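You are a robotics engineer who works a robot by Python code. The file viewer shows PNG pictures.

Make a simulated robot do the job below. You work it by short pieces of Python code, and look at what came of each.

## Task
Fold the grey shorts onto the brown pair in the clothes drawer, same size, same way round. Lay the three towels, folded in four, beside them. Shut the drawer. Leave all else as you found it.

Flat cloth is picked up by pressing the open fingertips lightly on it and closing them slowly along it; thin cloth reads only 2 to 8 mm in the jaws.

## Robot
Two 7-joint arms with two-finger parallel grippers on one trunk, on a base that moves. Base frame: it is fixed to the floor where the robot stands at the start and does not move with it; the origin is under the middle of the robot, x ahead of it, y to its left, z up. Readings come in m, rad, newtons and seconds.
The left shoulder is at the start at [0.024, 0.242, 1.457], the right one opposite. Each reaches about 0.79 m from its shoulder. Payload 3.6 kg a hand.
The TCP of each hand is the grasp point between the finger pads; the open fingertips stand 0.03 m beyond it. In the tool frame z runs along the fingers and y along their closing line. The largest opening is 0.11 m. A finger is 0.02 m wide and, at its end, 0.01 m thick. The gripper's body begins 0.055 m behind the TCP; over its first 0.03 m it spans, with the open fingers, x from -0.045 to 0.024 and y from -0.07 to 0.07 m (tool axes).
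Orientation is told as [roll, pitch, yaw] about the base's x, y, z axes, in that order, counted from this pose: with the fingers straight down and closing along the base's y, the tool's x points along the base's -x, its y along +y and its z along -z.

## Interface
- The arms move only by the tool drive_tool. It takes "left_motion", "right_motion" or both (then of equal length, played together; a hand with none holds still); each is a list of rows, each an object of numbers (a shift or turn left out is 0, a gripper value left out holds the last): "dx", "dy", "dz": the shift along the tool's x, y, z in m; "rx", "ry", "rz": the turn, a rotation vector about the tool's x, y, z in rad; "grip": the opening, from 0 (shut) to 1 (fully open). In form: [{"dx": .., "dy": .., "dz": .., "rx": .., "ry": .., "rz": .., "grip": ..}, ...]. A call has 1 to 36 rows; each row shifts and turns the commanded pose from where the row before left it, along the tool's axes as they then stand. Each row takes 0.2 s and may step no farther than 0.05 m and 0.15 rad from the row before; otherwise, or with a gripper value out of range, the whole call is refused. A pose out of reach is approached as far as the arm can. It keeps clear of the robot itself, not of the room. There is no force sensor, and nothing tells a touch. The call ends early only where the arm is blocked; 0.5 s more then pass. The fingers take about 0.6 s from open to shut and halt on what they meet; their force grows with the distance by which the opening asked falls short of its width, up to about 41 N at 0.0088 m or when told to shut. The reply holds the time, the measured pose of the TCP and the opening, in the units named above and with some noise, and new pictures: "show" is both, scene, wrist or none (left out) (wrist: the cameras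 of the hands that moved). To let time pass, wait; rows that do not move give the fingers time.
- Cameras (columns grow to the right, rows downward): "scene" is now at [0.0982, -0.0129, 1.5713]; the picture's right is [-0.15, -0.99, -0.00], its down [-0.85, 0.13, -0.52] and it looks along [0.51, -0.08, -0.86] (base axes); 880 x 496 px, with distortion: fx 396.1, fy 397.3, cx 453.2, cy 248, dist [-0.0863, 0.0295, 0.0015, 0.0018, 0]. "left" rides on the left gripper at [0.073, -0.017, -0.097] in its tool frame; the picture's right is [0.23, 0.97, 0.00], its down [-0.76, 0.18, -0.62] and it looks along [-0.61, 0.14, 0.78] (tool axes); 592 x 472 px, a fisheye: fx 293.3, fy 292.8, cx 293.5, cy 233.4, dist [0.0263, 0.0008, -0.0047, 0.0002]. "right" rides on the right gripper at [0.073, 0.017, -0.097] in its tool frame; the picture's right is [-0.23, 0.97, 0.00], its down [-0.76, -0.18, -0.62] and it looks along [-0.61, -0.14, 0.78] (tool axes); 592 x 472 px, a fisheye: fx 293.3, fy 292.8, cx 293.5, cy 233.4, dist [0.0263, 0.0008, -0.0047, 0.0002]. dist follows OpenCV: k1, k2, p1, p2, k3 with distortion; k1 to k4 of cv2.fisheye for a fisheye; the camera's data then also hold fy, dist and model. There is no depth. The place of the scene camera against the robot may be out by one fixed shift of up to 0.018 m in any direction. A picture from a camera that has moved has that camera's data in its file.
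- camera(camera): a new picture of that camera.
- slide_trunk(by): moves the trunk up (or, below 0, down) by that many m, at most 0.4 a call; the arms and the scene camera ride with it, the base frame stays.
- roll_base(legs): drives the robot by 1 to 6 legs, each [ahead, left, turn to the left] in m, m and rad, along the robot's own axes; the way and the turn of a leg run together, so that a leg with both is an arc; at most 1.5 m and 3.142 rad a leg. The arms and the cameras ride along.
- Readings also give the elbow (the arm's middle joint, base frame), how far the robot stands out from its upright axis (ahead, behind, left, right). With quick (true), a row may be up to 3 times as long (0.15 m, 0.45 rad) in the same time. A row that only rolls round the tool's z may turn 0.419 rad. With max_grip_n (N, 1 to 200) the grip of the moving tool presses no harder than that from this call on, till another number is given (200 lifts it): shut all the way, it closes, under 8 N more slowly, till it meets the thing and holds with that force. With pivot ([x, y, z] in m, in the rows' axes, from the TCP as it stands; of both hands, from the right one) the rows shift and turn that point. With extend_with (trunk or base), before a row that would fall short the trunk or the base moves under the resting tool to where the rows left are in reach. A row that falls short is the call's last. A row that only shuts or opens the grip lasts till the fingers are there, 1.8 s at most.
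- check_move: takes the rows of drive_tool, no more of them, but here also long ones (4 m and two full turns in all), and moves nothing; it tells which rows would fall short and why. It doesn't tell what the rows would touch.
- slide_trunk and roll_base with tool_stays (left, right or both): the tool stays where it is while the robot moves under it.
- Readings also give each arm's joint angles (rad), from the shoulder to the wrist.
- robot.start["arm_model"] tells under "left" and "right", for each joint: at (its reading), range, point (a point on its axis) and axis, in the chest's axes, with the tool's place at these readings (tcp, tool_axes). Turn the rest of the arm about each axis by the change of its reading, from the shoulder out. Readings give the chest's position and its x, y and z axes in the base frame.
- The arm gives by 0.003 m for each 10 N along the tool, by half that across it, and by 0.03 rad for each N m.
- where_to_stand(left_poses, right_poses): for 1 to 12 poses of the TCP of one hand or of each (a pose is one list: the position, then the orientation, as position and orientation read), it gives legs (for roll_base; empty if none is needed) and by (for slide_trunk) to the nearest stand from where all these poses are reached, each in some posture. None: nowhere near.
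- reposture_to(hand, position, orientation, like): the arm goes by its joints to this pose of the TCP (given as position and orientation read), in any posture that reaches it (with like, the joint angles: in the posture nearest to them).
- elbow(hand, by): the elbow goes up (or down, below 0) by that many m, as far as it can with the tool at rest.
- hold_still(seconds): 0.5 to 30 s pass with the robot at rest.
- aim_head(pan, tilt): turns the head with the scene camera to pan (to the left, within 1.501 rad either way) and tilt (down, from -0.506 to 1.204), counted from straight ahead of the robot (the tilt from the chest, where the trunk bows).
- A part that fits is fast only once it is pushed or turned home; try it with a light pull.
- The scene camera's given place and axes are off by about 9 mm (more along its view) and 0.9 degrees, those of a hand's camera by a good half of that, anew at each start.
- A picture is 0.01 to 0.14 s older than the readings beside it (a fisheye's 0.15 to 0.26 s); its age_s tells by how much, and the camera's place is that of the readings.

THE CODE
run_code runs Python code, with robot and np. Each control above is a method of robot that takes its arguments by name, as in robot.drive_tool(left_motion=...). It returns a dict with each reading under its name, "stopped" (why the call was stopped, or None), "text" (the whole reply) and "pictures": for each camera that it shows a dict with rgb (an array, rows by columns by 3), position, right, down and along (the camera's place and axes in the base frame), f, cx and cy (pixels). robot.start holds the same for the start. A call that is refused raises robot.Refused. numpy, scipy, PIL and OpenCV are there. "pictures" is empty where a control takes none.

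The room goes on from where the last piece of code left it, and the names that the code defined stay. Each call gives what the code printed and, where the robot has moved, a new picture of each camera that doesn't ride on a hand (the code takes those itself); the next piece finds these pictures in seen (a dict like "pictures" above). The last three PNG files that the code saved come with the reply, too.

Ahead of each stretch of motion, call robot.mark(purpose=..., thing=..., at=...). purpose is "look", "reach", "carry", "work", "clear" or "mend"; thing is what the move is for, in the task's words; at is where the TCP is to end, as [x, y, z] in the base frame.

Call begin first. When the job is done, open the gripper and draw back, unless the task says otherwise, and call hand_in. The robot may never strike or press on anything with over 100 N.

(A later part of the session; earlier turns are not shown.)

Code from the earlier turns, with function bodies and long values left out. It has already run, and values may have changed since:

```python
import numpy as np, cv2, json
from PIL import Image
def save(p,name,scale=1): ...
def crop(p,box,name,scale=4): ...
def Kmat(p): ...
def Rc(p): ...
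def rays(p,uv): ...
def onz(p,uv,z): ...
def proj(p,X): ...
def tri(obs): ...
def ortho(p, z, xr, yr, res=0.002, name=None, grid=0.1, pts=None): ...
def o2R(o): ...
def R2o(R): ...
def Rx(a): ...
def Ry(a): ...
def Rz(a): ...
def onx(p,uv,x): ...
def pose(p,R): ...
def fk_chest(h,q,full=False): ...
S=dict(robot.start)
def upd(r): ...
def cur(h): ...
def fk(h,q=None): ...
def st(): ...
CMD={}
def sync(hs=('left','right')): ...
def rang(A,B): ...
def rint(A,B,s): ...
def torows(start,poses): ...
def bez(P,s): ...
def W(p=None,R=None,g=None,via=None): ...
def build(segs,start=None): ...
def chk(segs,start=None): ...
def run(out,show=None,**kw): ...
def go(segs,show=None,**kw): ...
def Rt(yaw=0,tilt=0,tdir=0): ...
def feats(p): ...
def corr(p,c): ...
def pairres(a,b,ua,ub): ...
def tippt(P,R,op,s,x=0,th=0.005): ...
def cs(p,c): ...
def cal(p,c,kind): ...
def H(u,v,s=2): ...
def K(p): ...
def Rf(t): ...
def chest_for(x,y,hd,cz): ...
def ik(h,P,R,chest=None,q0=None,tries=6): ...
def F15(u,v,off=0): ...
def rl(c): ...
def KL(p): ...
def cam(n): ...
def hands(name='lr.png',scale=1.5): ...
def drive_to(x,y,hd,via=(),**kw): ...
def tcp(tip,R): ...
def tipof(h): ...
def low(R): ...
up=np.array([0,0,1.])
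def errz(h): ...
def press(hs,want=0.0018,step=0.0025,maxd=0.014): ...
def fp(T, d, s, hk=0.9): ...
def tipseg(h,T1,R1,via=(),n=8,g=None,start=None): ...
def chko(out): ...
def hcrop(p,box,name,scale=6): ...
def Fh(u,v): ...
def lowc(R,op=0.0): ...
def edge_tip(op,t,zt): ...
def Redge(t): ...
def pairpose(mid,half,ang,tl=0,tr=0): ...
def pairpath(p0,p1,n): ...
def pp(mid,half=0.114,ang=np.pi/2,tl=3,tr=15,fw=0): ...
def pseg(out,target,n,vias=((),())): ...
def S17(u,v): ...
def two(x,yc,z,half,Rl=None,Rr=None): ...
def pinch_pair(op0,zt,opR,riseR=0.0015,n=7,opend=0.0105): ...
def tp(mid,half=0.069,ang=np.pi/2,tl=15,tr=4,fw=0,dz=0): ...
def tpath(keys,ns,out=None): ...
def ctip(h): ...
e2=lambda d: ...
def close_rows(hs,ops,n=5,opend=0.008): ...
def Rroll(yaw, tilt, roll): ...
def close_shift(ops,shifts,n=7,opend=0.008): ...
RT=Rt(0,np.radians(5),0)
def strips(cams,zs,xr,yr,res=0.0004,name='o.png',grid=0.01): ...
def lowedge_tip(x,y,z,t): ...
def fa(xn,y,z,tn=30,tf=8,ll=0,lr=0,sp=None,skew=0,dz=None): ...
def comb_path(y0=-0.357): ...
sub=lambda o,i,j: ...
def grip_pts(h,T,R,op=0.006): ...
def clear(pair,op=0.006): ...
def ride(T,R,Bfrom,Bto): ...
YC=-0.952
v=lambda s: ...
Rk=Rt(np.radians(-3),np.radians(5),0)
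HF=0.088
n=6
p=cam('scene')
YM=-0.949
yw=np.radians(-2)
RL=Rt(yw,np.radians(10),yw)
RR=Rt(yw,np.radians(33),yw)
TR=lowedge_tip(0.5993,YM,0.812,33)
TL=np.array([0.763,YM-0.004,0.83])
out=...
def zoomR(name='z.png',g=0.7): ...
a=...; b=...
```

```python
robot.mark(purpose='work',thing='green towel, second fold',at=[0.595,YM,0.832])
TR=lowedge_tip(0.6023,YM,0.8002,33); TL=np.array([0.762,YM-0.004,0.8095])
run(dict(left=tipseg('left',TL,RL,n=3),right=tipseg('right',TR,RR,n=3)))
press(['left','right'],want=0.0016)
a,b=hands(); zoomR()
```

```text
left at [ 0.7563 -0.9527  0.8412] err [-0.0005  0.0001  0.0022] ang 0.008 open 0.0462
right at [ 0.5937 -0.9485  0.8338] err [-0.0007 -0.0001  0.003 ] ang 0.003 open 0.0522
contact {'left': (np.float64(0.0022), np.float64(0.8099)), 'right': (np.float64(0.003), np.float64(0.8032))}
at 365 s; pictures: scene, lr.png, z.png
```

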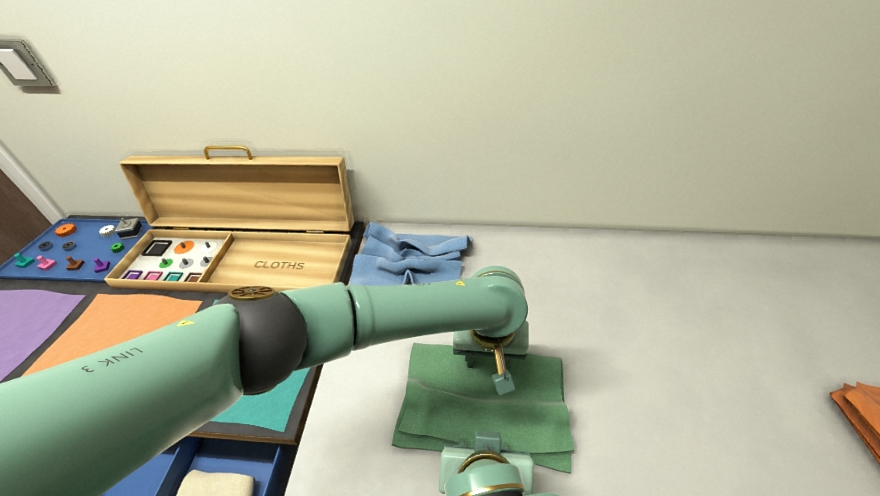

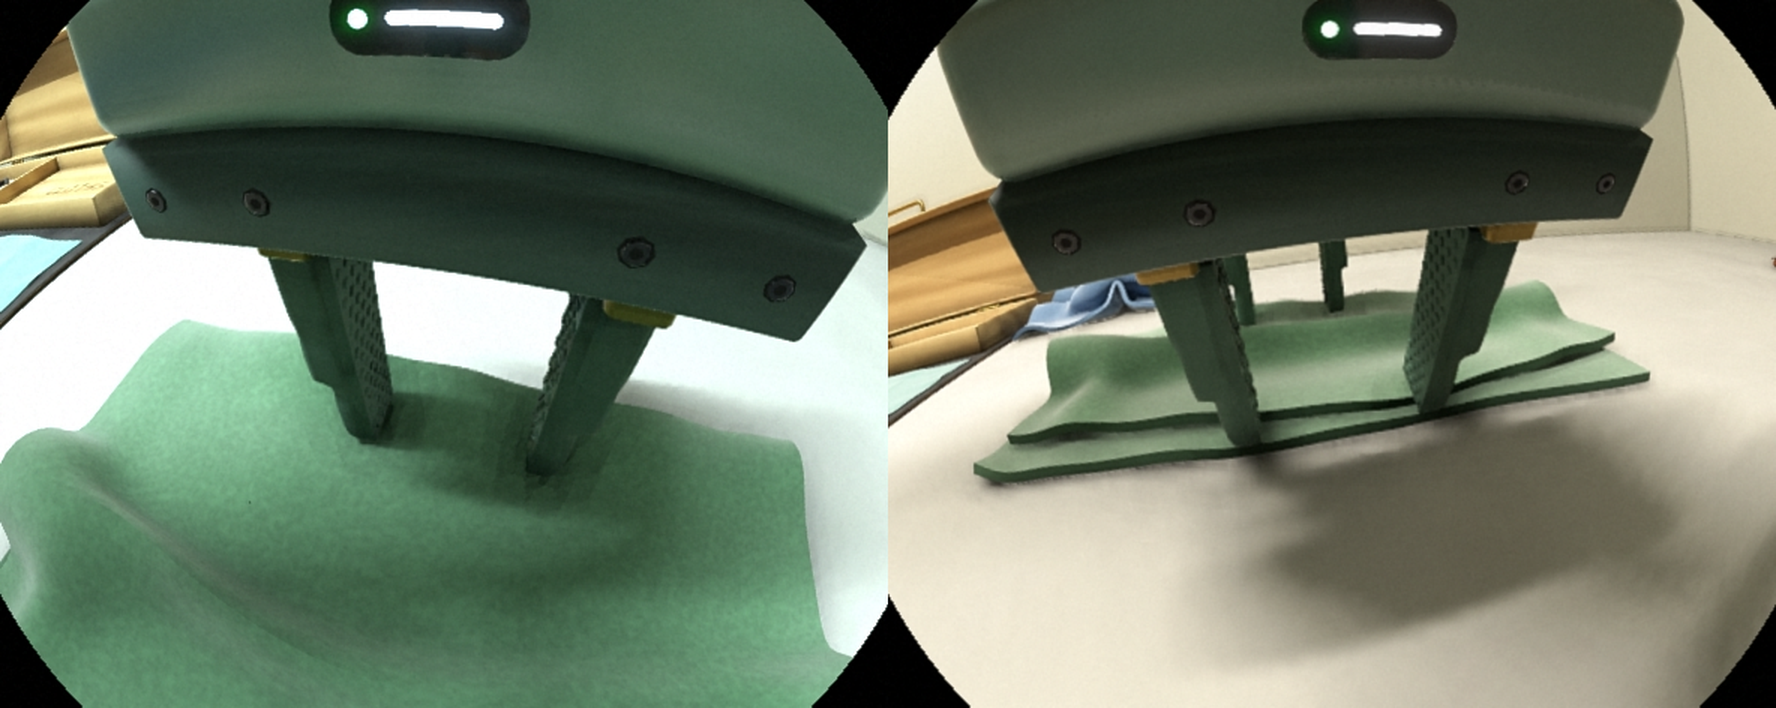

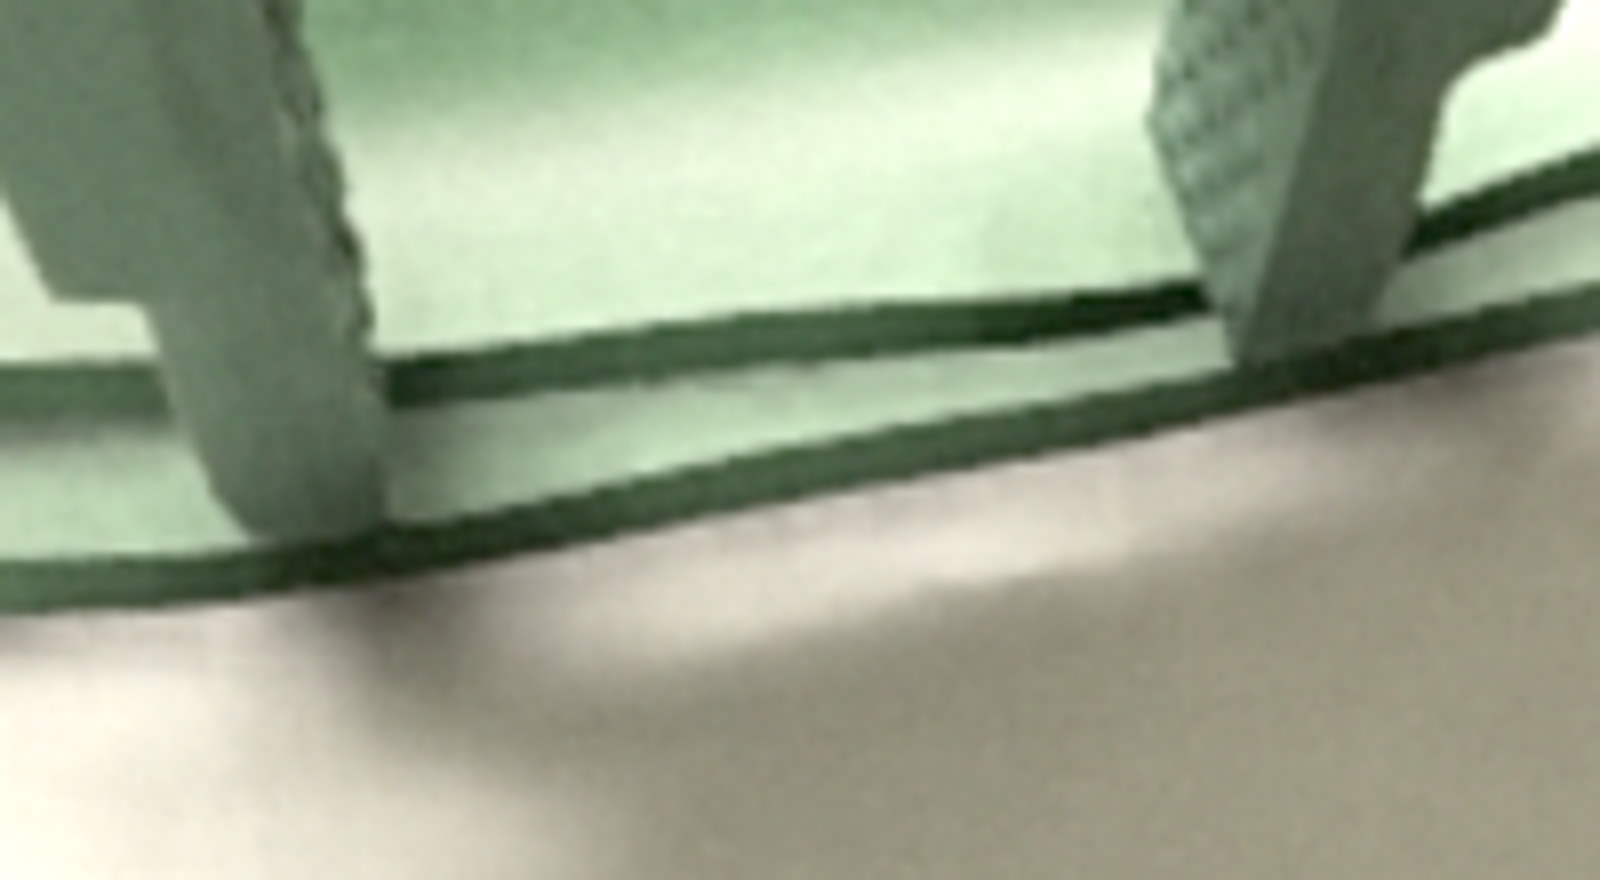

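```python
run(close_shift(dict(left=0.046,right=0.052),dict(left=[0,0,0],right=[0.001,0,0.0005]),n=8))
b=zoomR('z0.png')
TL0,TR0=ctip('left'),ctip('right')
if S['right_opening']>0.003 and S['left_opening']>0.002:
    run(pseg({},((TL0+up*0.05,RL),(TR0+up*0.05,RR)),4))
    a,b=hands(); zoomR()
```

```text
left at [ 0.756  -0.9526  0.8405] err [-0.0008  0.0002  0.0015] ang 0.007 open 0.0044
right at [ 0.5941 -0.9486  0.8338] err [-0.0013 -0.0002  0.0025] ang 0.002 open 0.0085
left at [ 0.757  -0.9526  0.8895] err [0.0002 0.0002 0.0005] ang 0.008 open 0.0044
right at [ 0.5946 -0.9488  0.8834] err [-0.0008 -0.0004  0.0021] ang 0.002 open 0.0085
at 374 s; pictures: scene, z0.png, lr.png, z.png
```

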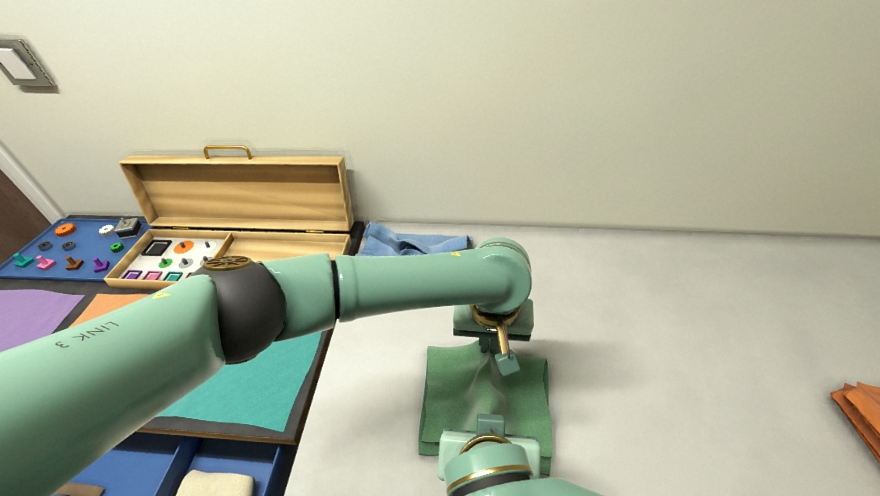

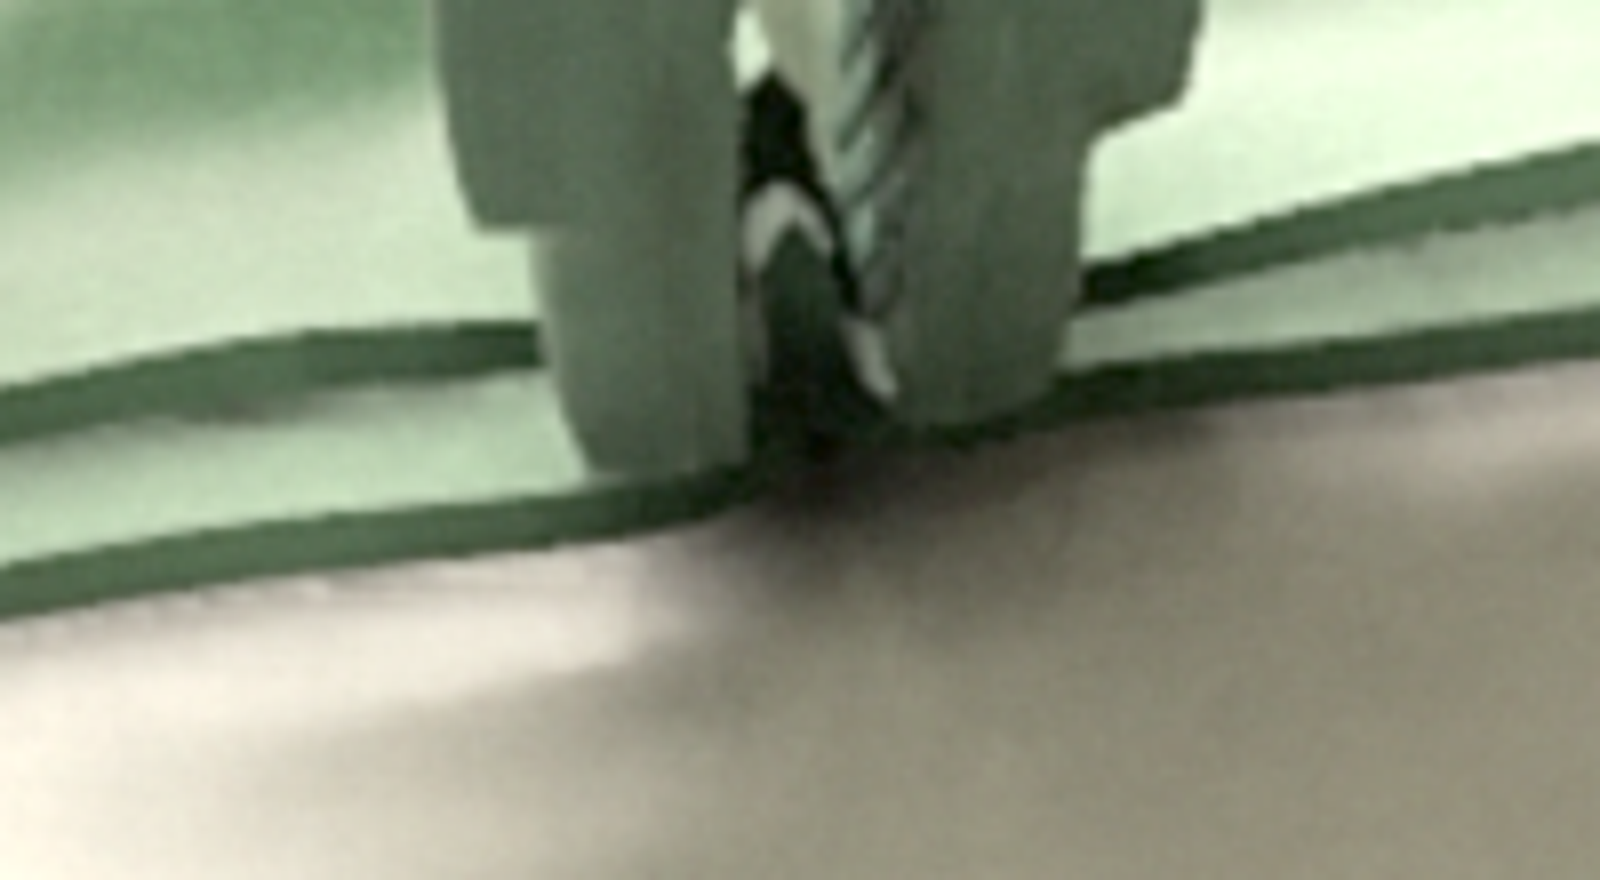

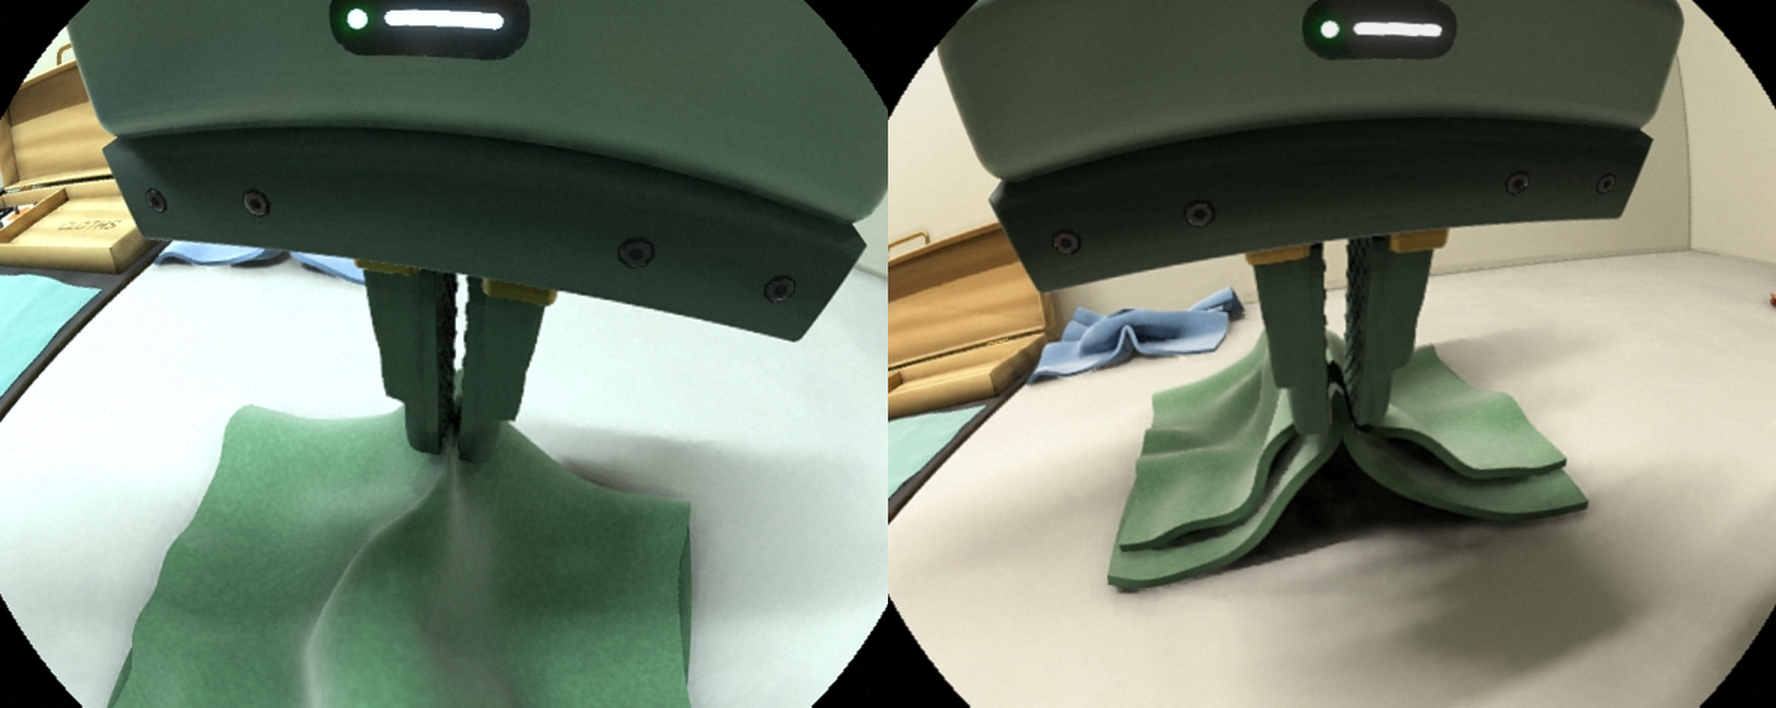

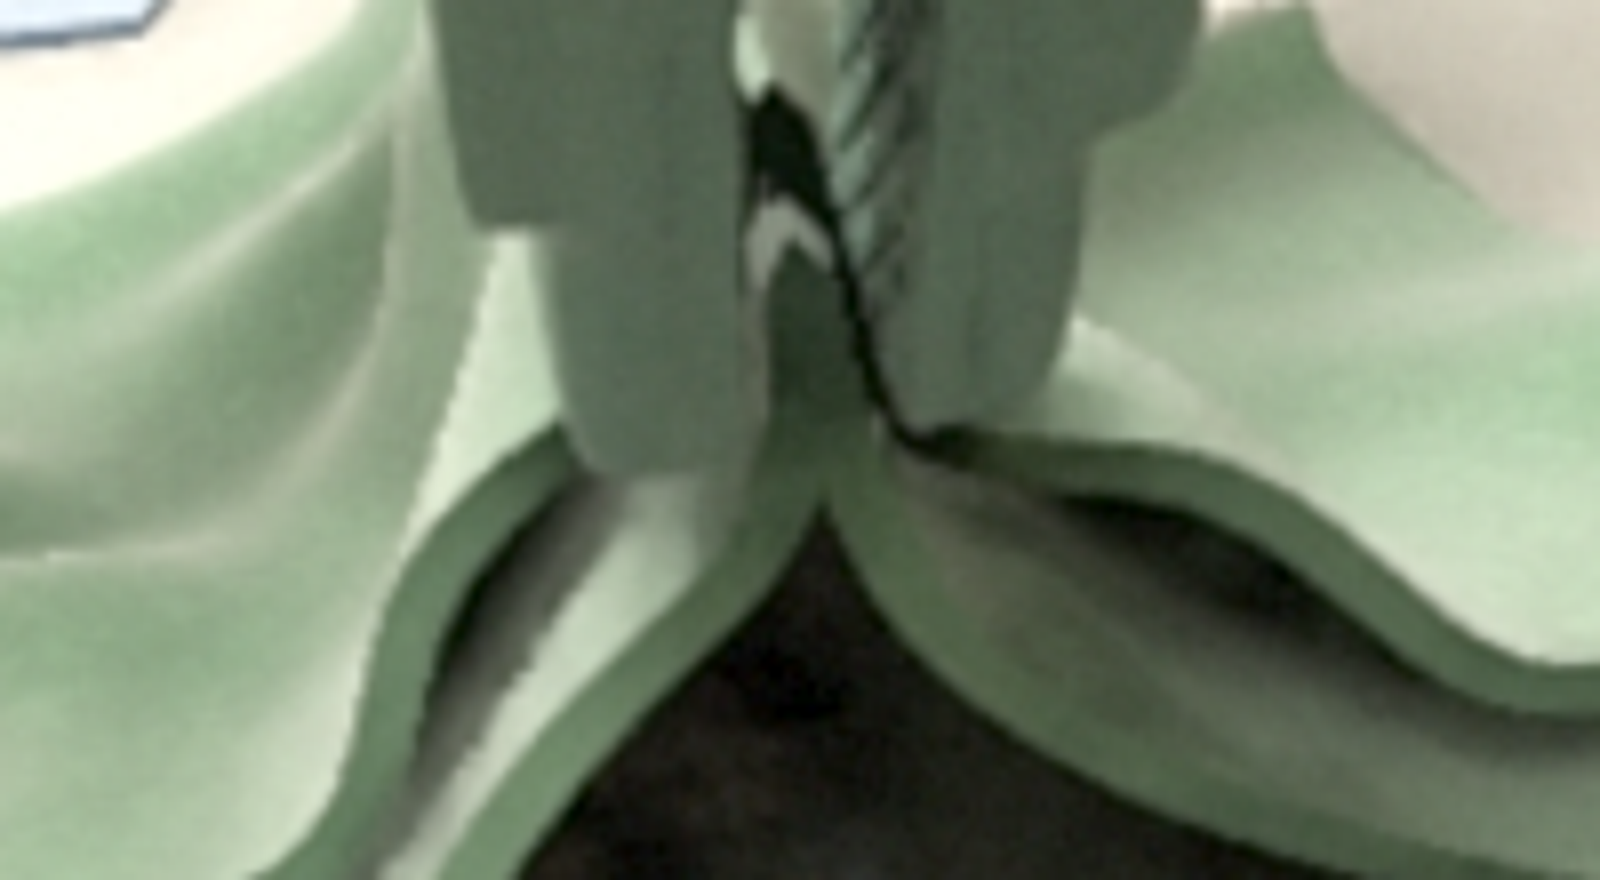

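```python
SP=0.156; DZ=0.0
BD=(-0.02,-0.50,-0.131); B0=S['robot x, y, heading']
pair=[ride(T,R,BD,B0) for T,R in fa(0.403,-0.36,0.985,27,10,-20,-20)]
robot.mark(purpose='work',thing='green towel, second fold',at=list((pair[0][0]+pair[1][0])/2+up*0.03))
out=pseg({},((TL0+[0.003,0,0.115],RL),(TR0+[-0.002,0,0.118],RR)),3)
pseg(out,pair,8,([TL0+[0.003,0,0.185]],[TR0+[-0.002,0,0.19]]))
if chko(out):
    run(out); a,b=hands('lr0.png')
    if S['right_opening']>0.005 and S['left_opening']>0.003:
        robot.mark(purpose='carry',thing='green towel to the drawer',at=[0.39,-0.37,1.01])
        drive_to(*BD,via=[(-0.02,-0.84,BD[2])])
        upd(robot.aim_head(pan=0.2,tilt=1.05)); sync()
        a,b=hands(); print(tipof('left'),tipof('right')); st()
```

```text
chk n=11: every row is in reach
left at [ 0.8195 -0.7845  1.0132] err [-0.0004  0.0006  0.0004] ang 0.005 open 0.0041
right at [ 0.6555 -0.7846  1.0128] err [ 0.     -0.0005  0.0027] ang 0.004 open 0.0056
[] base [-0.0152, -0.4951, -0.138]
[ 0.5618 -0.3546  0.9855] [ 0.4067 -0.355   0.9876]
left [ 0.5567 -0.3646  1.0133] [ 0.35  -0.161 -0.059] open 0.0044 q [ 1.38  0.43 -1.54  1.32  1.72 -2.04  1.7 ] elb [ 0.36 -0.2   1.23]
right [ 0.3931 -0.3641  1.0127] [ 0.389 -0.438 -0.176] open 0.0056 q [ 0.73 -0.22 -1.15  1.57  0.82 -1.82  1.82] elb [ 0.2  -0.67  1.08]
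t 383.5 base [-0.0152, -0.4954, -0.138] chest [0.0053, -0.4971, 1.3058] [0.9889, -0.1347, -0.0624] out [0.59, 0.28, 0.41, 0.3] trunk [-0.419, 0.344]
at 384 s; pictures: scene, lr0.png, lr.png
```

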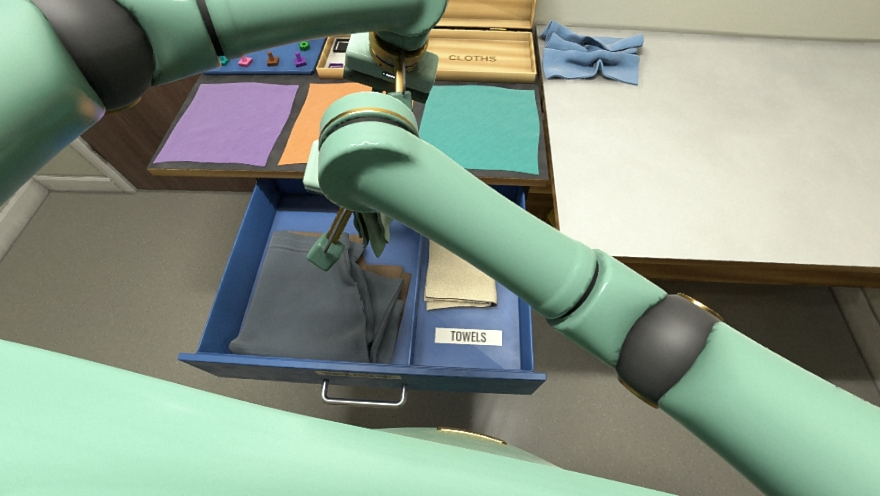

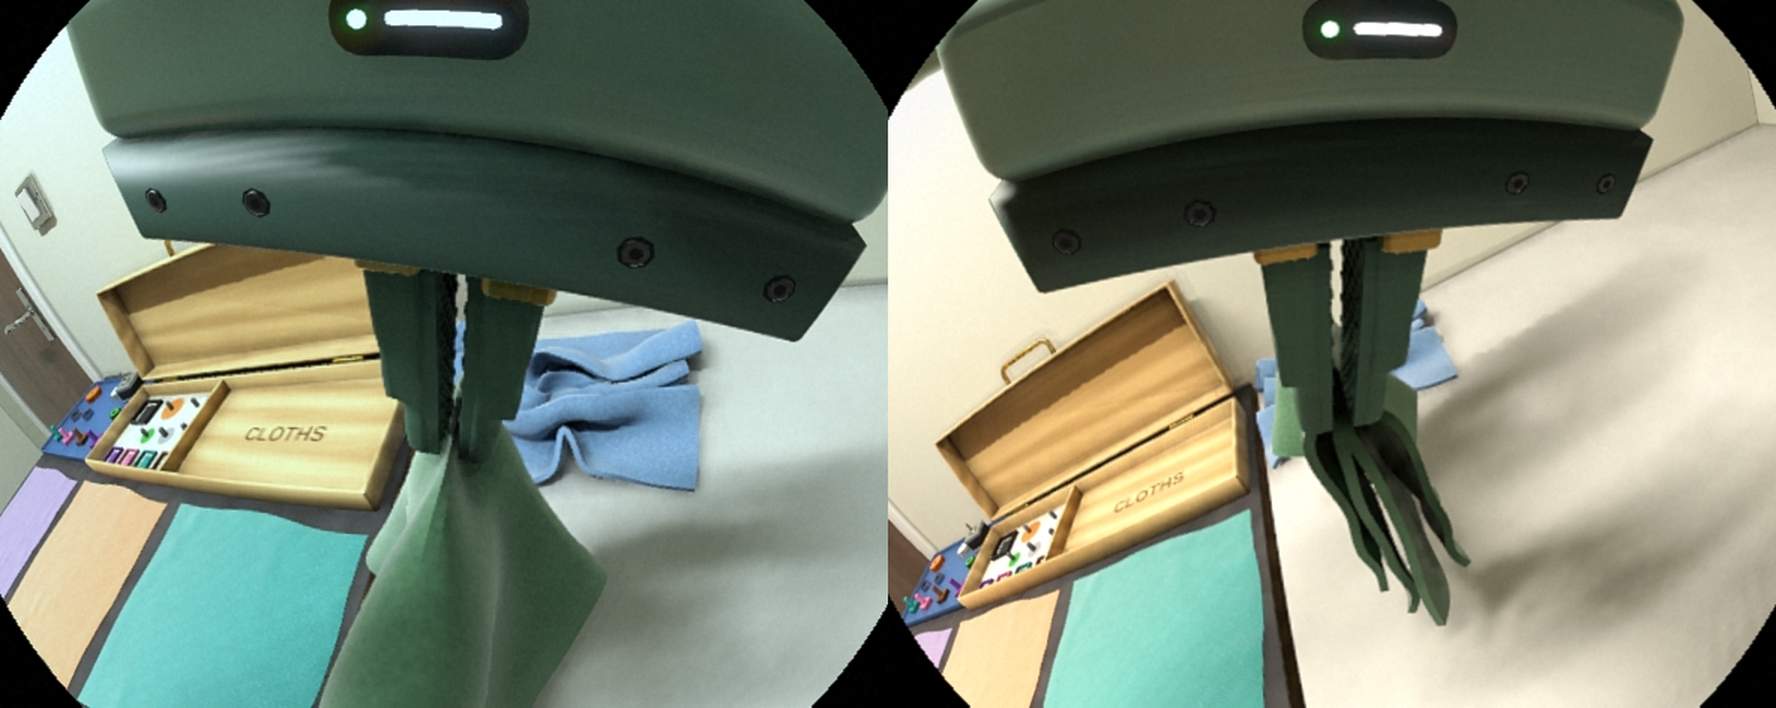

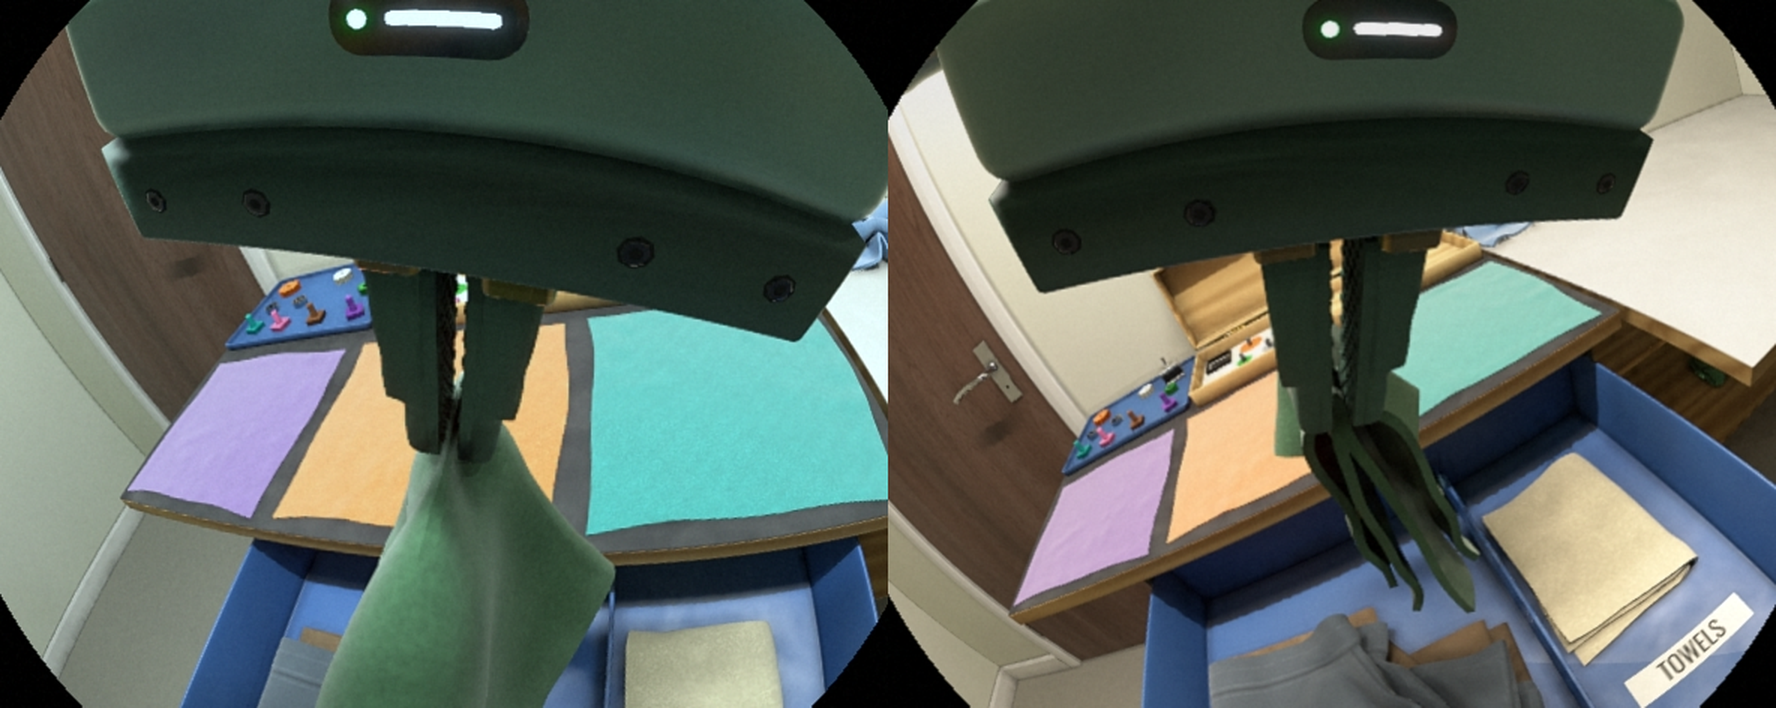

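```python
print(tri([(a,F15(613,572)),(b,F15(1418,392,888))]))
p=cam('scene')
print('cream corners',[onz(b,F15(*uv,888),0.655).round(3) for uv in[(1482,520),(1576,453),(1697,560),(1568,641)]])
print('cream far',[onz(a,F15(*uv),0.66).round(3) for uv in[(628,632),(768,624)]])
```

```text
(array([ 0.5608, -0.4036,  0.8678]), [array([-0.3, -0.1]), array([ 0.2, -0.1])])
cream corners [array([[ 0.581, -0.418,  0.655]]), array([[ 0.594, -0.555,  0.655]]), array([[ 0.4  , -0.566,  0.655]]), array([[ 0.41 , -0.425,  0.655]])]
cream far [array([[ 0.585, -0.419,  0.66 ]]), array([[ 0.582, -0.55 ,  0.66 ]])]
at 385 s; pictures: none, as the robot has not moved
```

```python
XN=0.402
robot.mark(purpose='carry',thing='green towel, draw it over the divider',at=[XN-0.012,-0.35,0.84])
r=upd(robot.slide_trunk(by=-0.135)); print([l for l in r['text'].split('\n') if any(w in l for w in('reach','block','short','backed'))]); sync()
print(tipof('left'),tipof('right'))
def comb2(yend=-0.528,zend=0.702):
    o=pseg({},fa(XN,-0.343,0.806,26,10,-24,-25,dz=-0.002),4,([np.array([XN+SP,-0.33,0.84])],[np.array([XN,-0.33,0.84])]))
    n1=len(o['left'])
    pseg(o,fa(XN,-0.375,0.795,26,10,-24,-24,dz=-0.004),2)
    pseg(o,fa(XN,-0.41,0.78,25,10,-22,-22,dz=-0.004),1)
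    pseg(o,fa(XN,-0.46,0.752,24,10,-20,-20,dz=-0.004),2)
    pseg(o,fa(XN,-0.485,0.735,23,10,-16,-16,dz=-0.002),1); n2=len(o['left'])
    pseg(o,fa(XN,yend,zend,22,10,-3,-3,dz=0),3)
    return o,n1,n2
o,n1,n2=comb2(); print(clear(fa(XN,-0.528,0.702,22,10,-3,-3),0.046))
if chko(o):
    run(sub(o,0,n1)); a,b=hands()
```

```text
[]
[ 0.5611 -0.3543  0.852 ] [ 0.4058 -0.3551  0.8534]
{'l-wall': 0.0163, 'l-bench': 0.0154, 'r-wall': 0.009, 'r-front': 0.0194}
chk n=13: every row is in reach
left at [ 0.5534 -0.3556  0.8297] err [ 0.0006 -0.0006 -0.0013] ang 0.002 open 0.0041
right at [ 0.3897 -0.3544  0.829 ] err [ 0.0009 -0.     -0.0014] ang 0.002 open 0.0056
at 388 s; pictures: scene, lr.png
```

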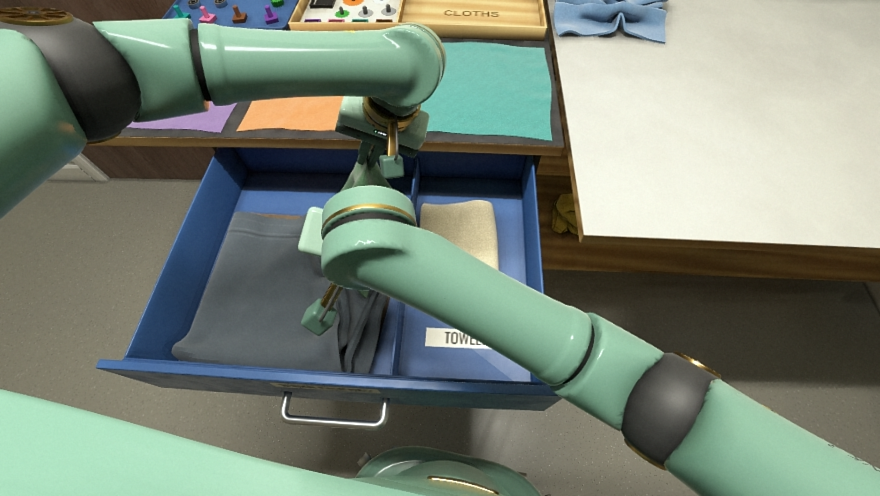

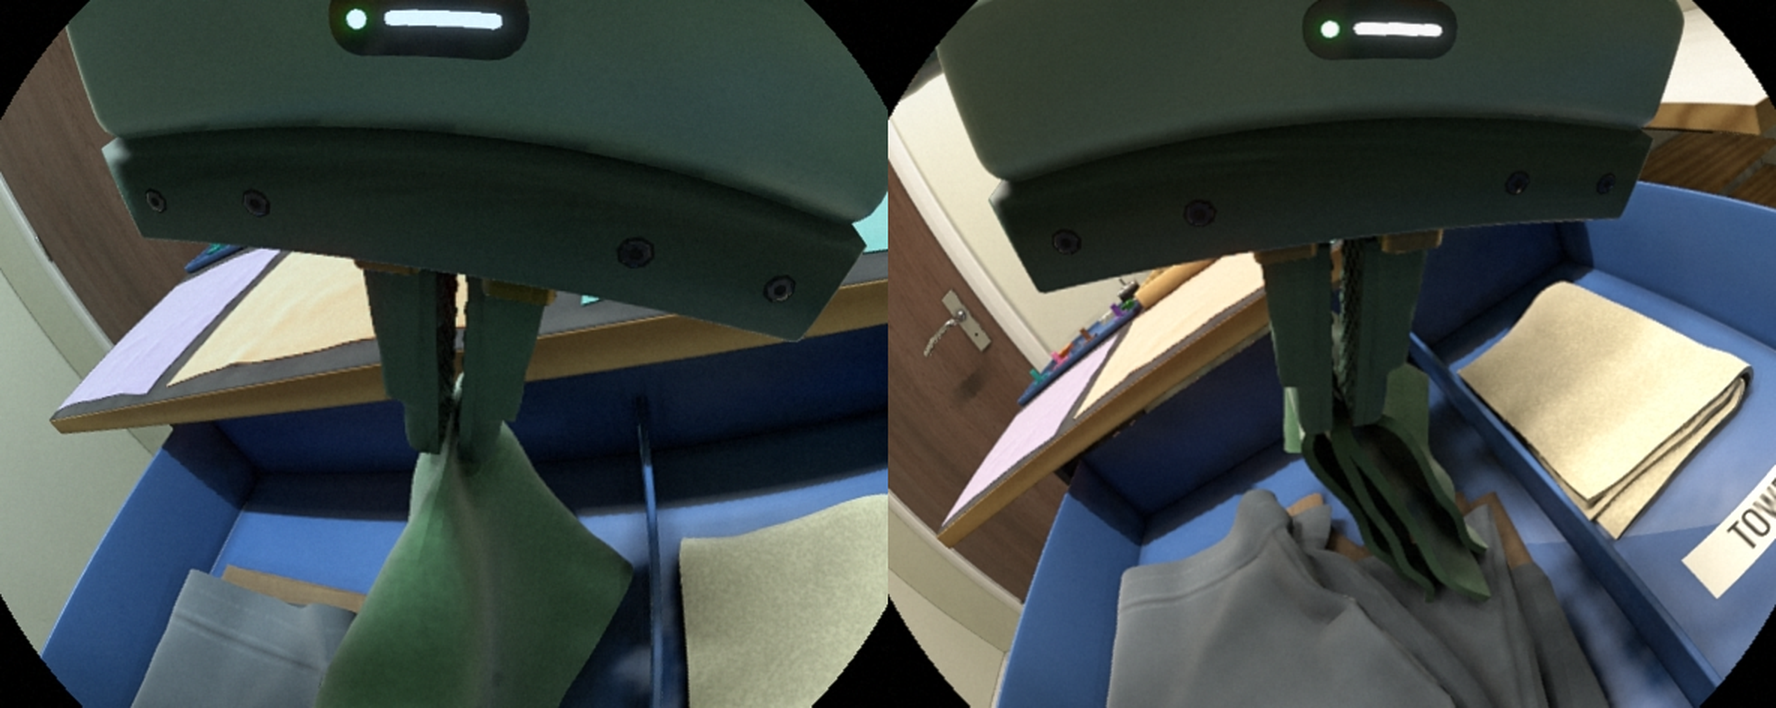

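```python
run(sub(o,n1,n2)); a,b=hands()
```

```text
left at [ 0.5527 -0.4933  0.7597] err [-0.0001 -0.0002 -0.0017] ang 0.002 open 0.0044
right at [ 0.3904 -0.4917  0.7607] err [ 0.0001  0.0009 -0.0008] ang 0.006 open 0.0056
at 391 s; pictures: scene, lr.png
```

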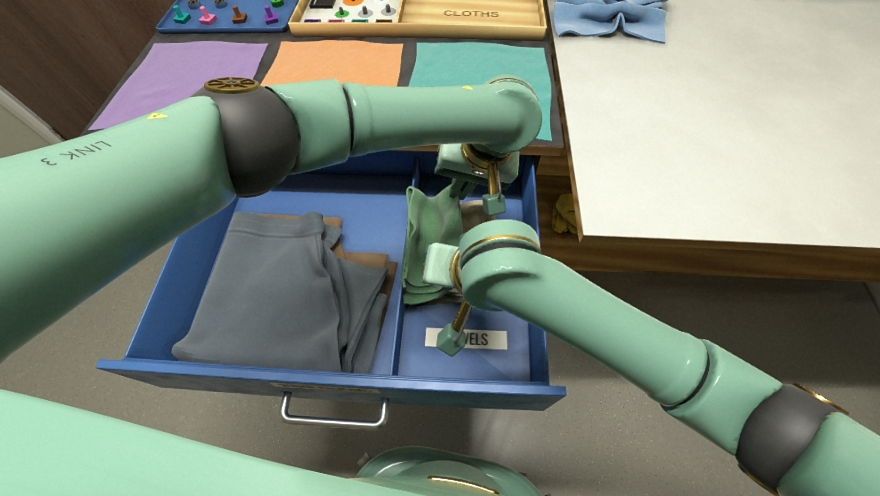

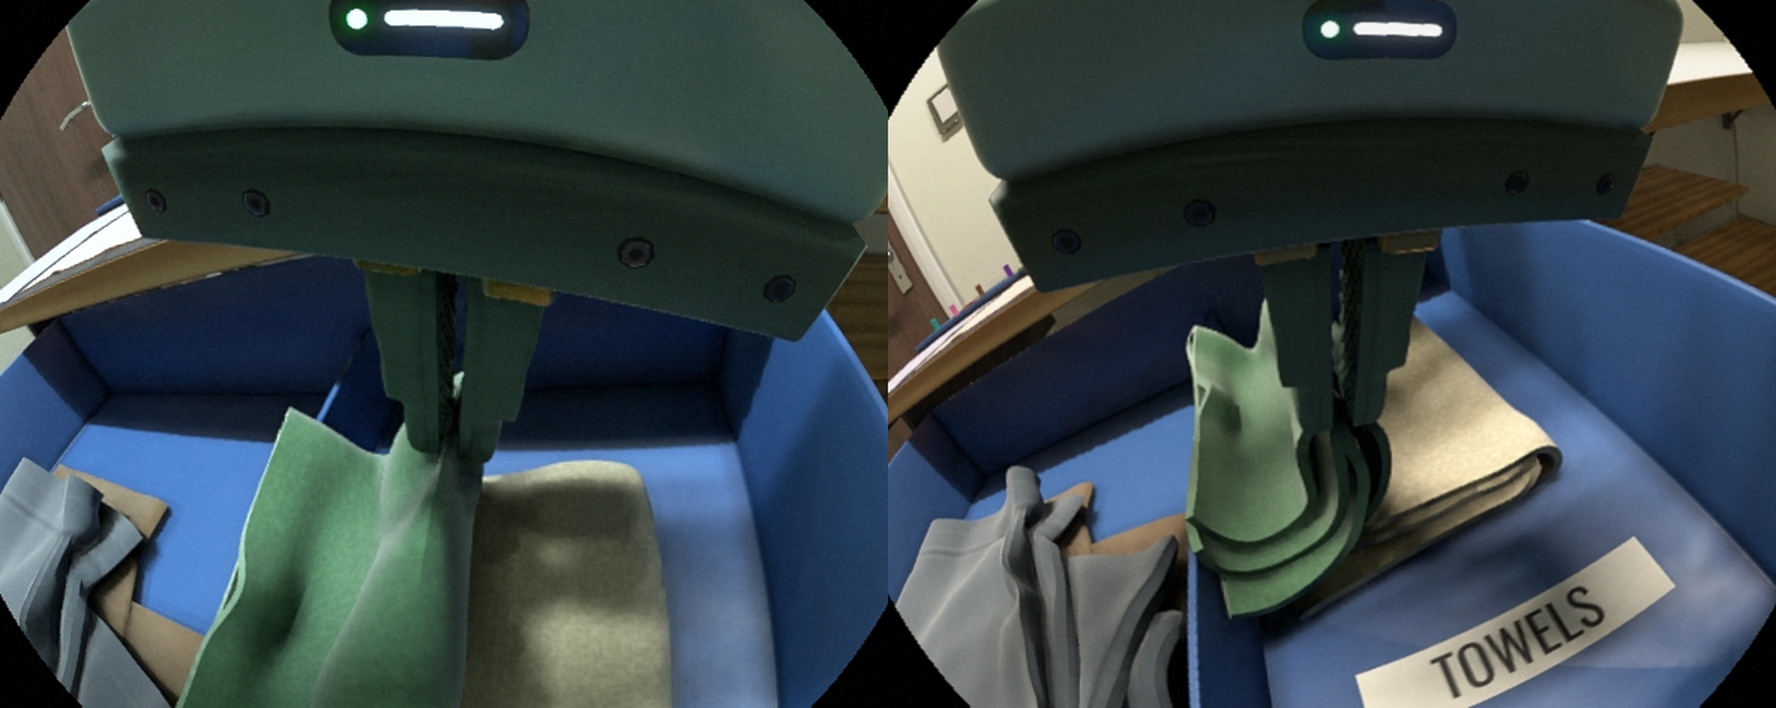

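```python
robot.mark(purpose='carry',thing='green towel, lay it on the cream one',at=[XN-0.011,-0.535,0.735])
print(clear(fa(XN,-0.535,0.706,22,10,-1,-1),0.046))
out=pseg({},fa(XN,-0.535,0.706,22,10,-1,-1,dz=0.002),4)
if chko(out):
    run(out); a,b=hands()
```

```text
{'l-wall': 0.0215, 'l-bench': 0.0154, 'r-wall': 0.0119, 'r-front': 0.0223}
chk n=4: every row is in reach
left at [ 0.5527 -0.5362  0.7356] err [-0.0001 -0.0007 -0.0019] ang 0.004 open 0.0041
right at [ 0.391  -0.5346  0.7327] err [ 0.0002  0.0009 -0.0011] ang 0.003 open 0.0052
at 393 s; pictures: scene, lr.png
```

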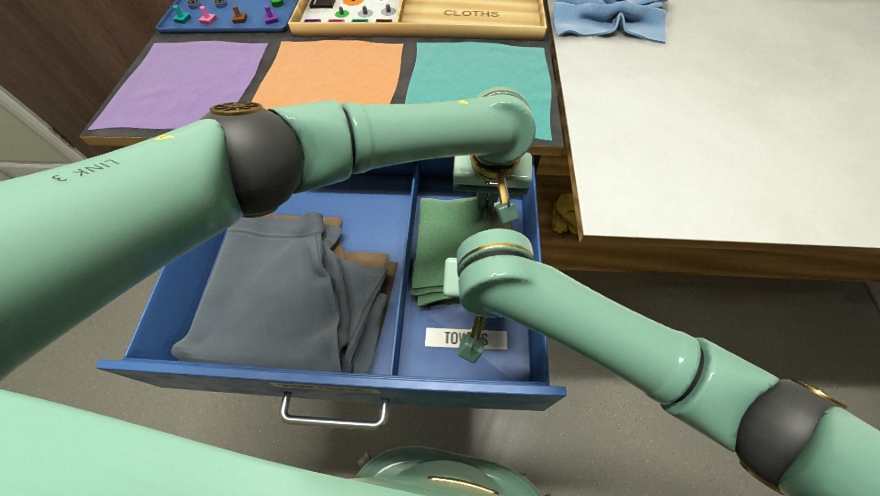

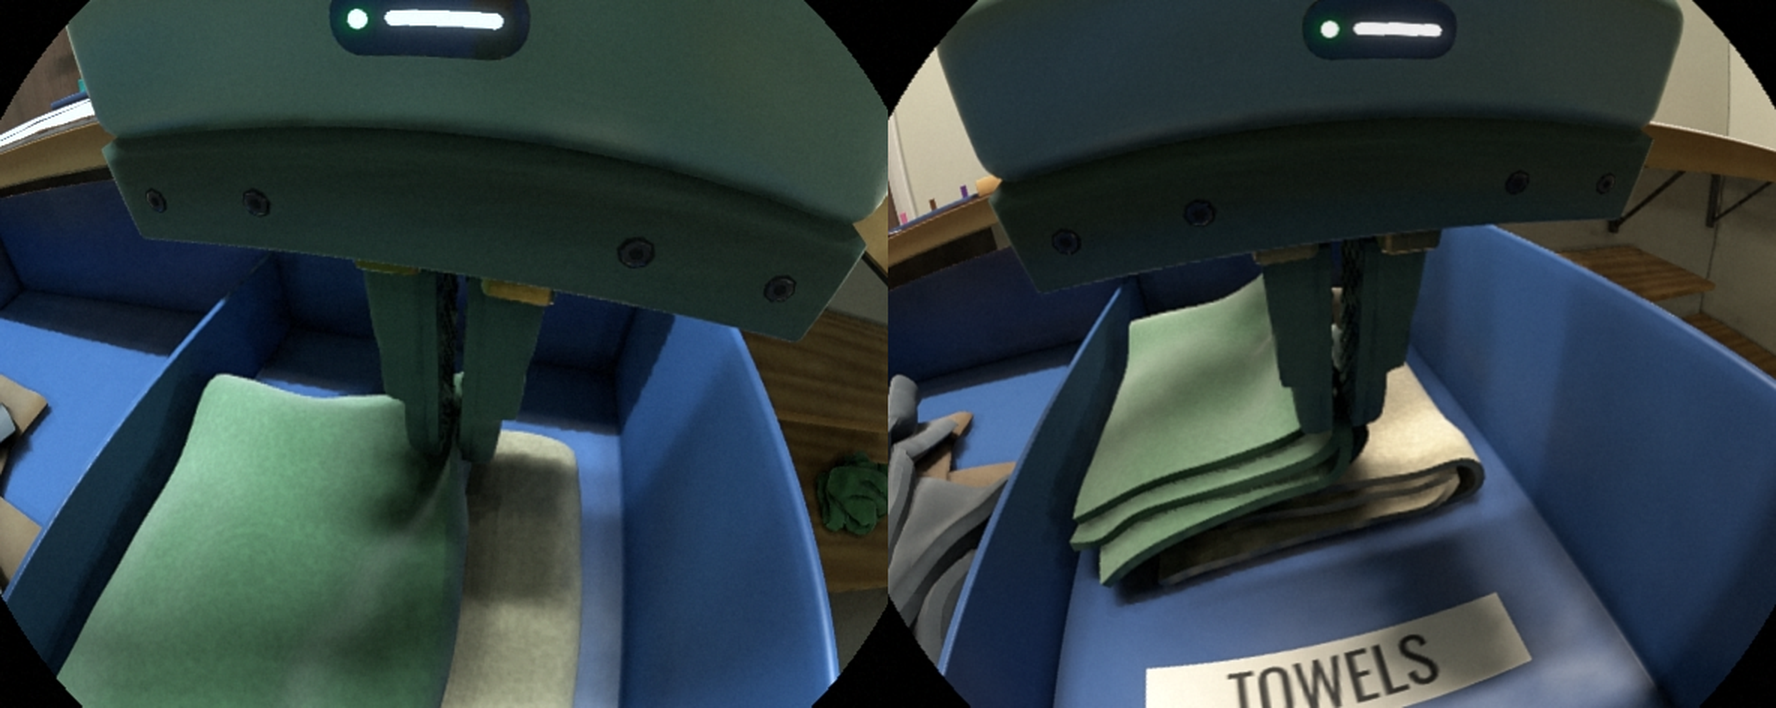

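```python
robot.mark(purpose='clear',thing='green towel',at=[XN-0.011,-0.54,0.83])
out={h:[(CMD[h][0],CMD[h][1],0.046/0.11),(CMD[h][0],CMD[h][1],None)] for h in('left','right')}
pseg(out,fa(XN-0.003,-0.54,0.80,20,11,0,0,dz=0),4)
run(out); a,b=hands()
```

```text
left at [ 0.5501 -0.5405  0.8282] err [ 0.0008 -0.0005 -0.0012] ang 0.005 open 0.0459
right at [ 0.389  -0.5393  0.8269] err [ 0.0003  0.0007 -0.0013] ang 0.008 open 0.0462
at 395 s; pictures: scene, lr.png
```

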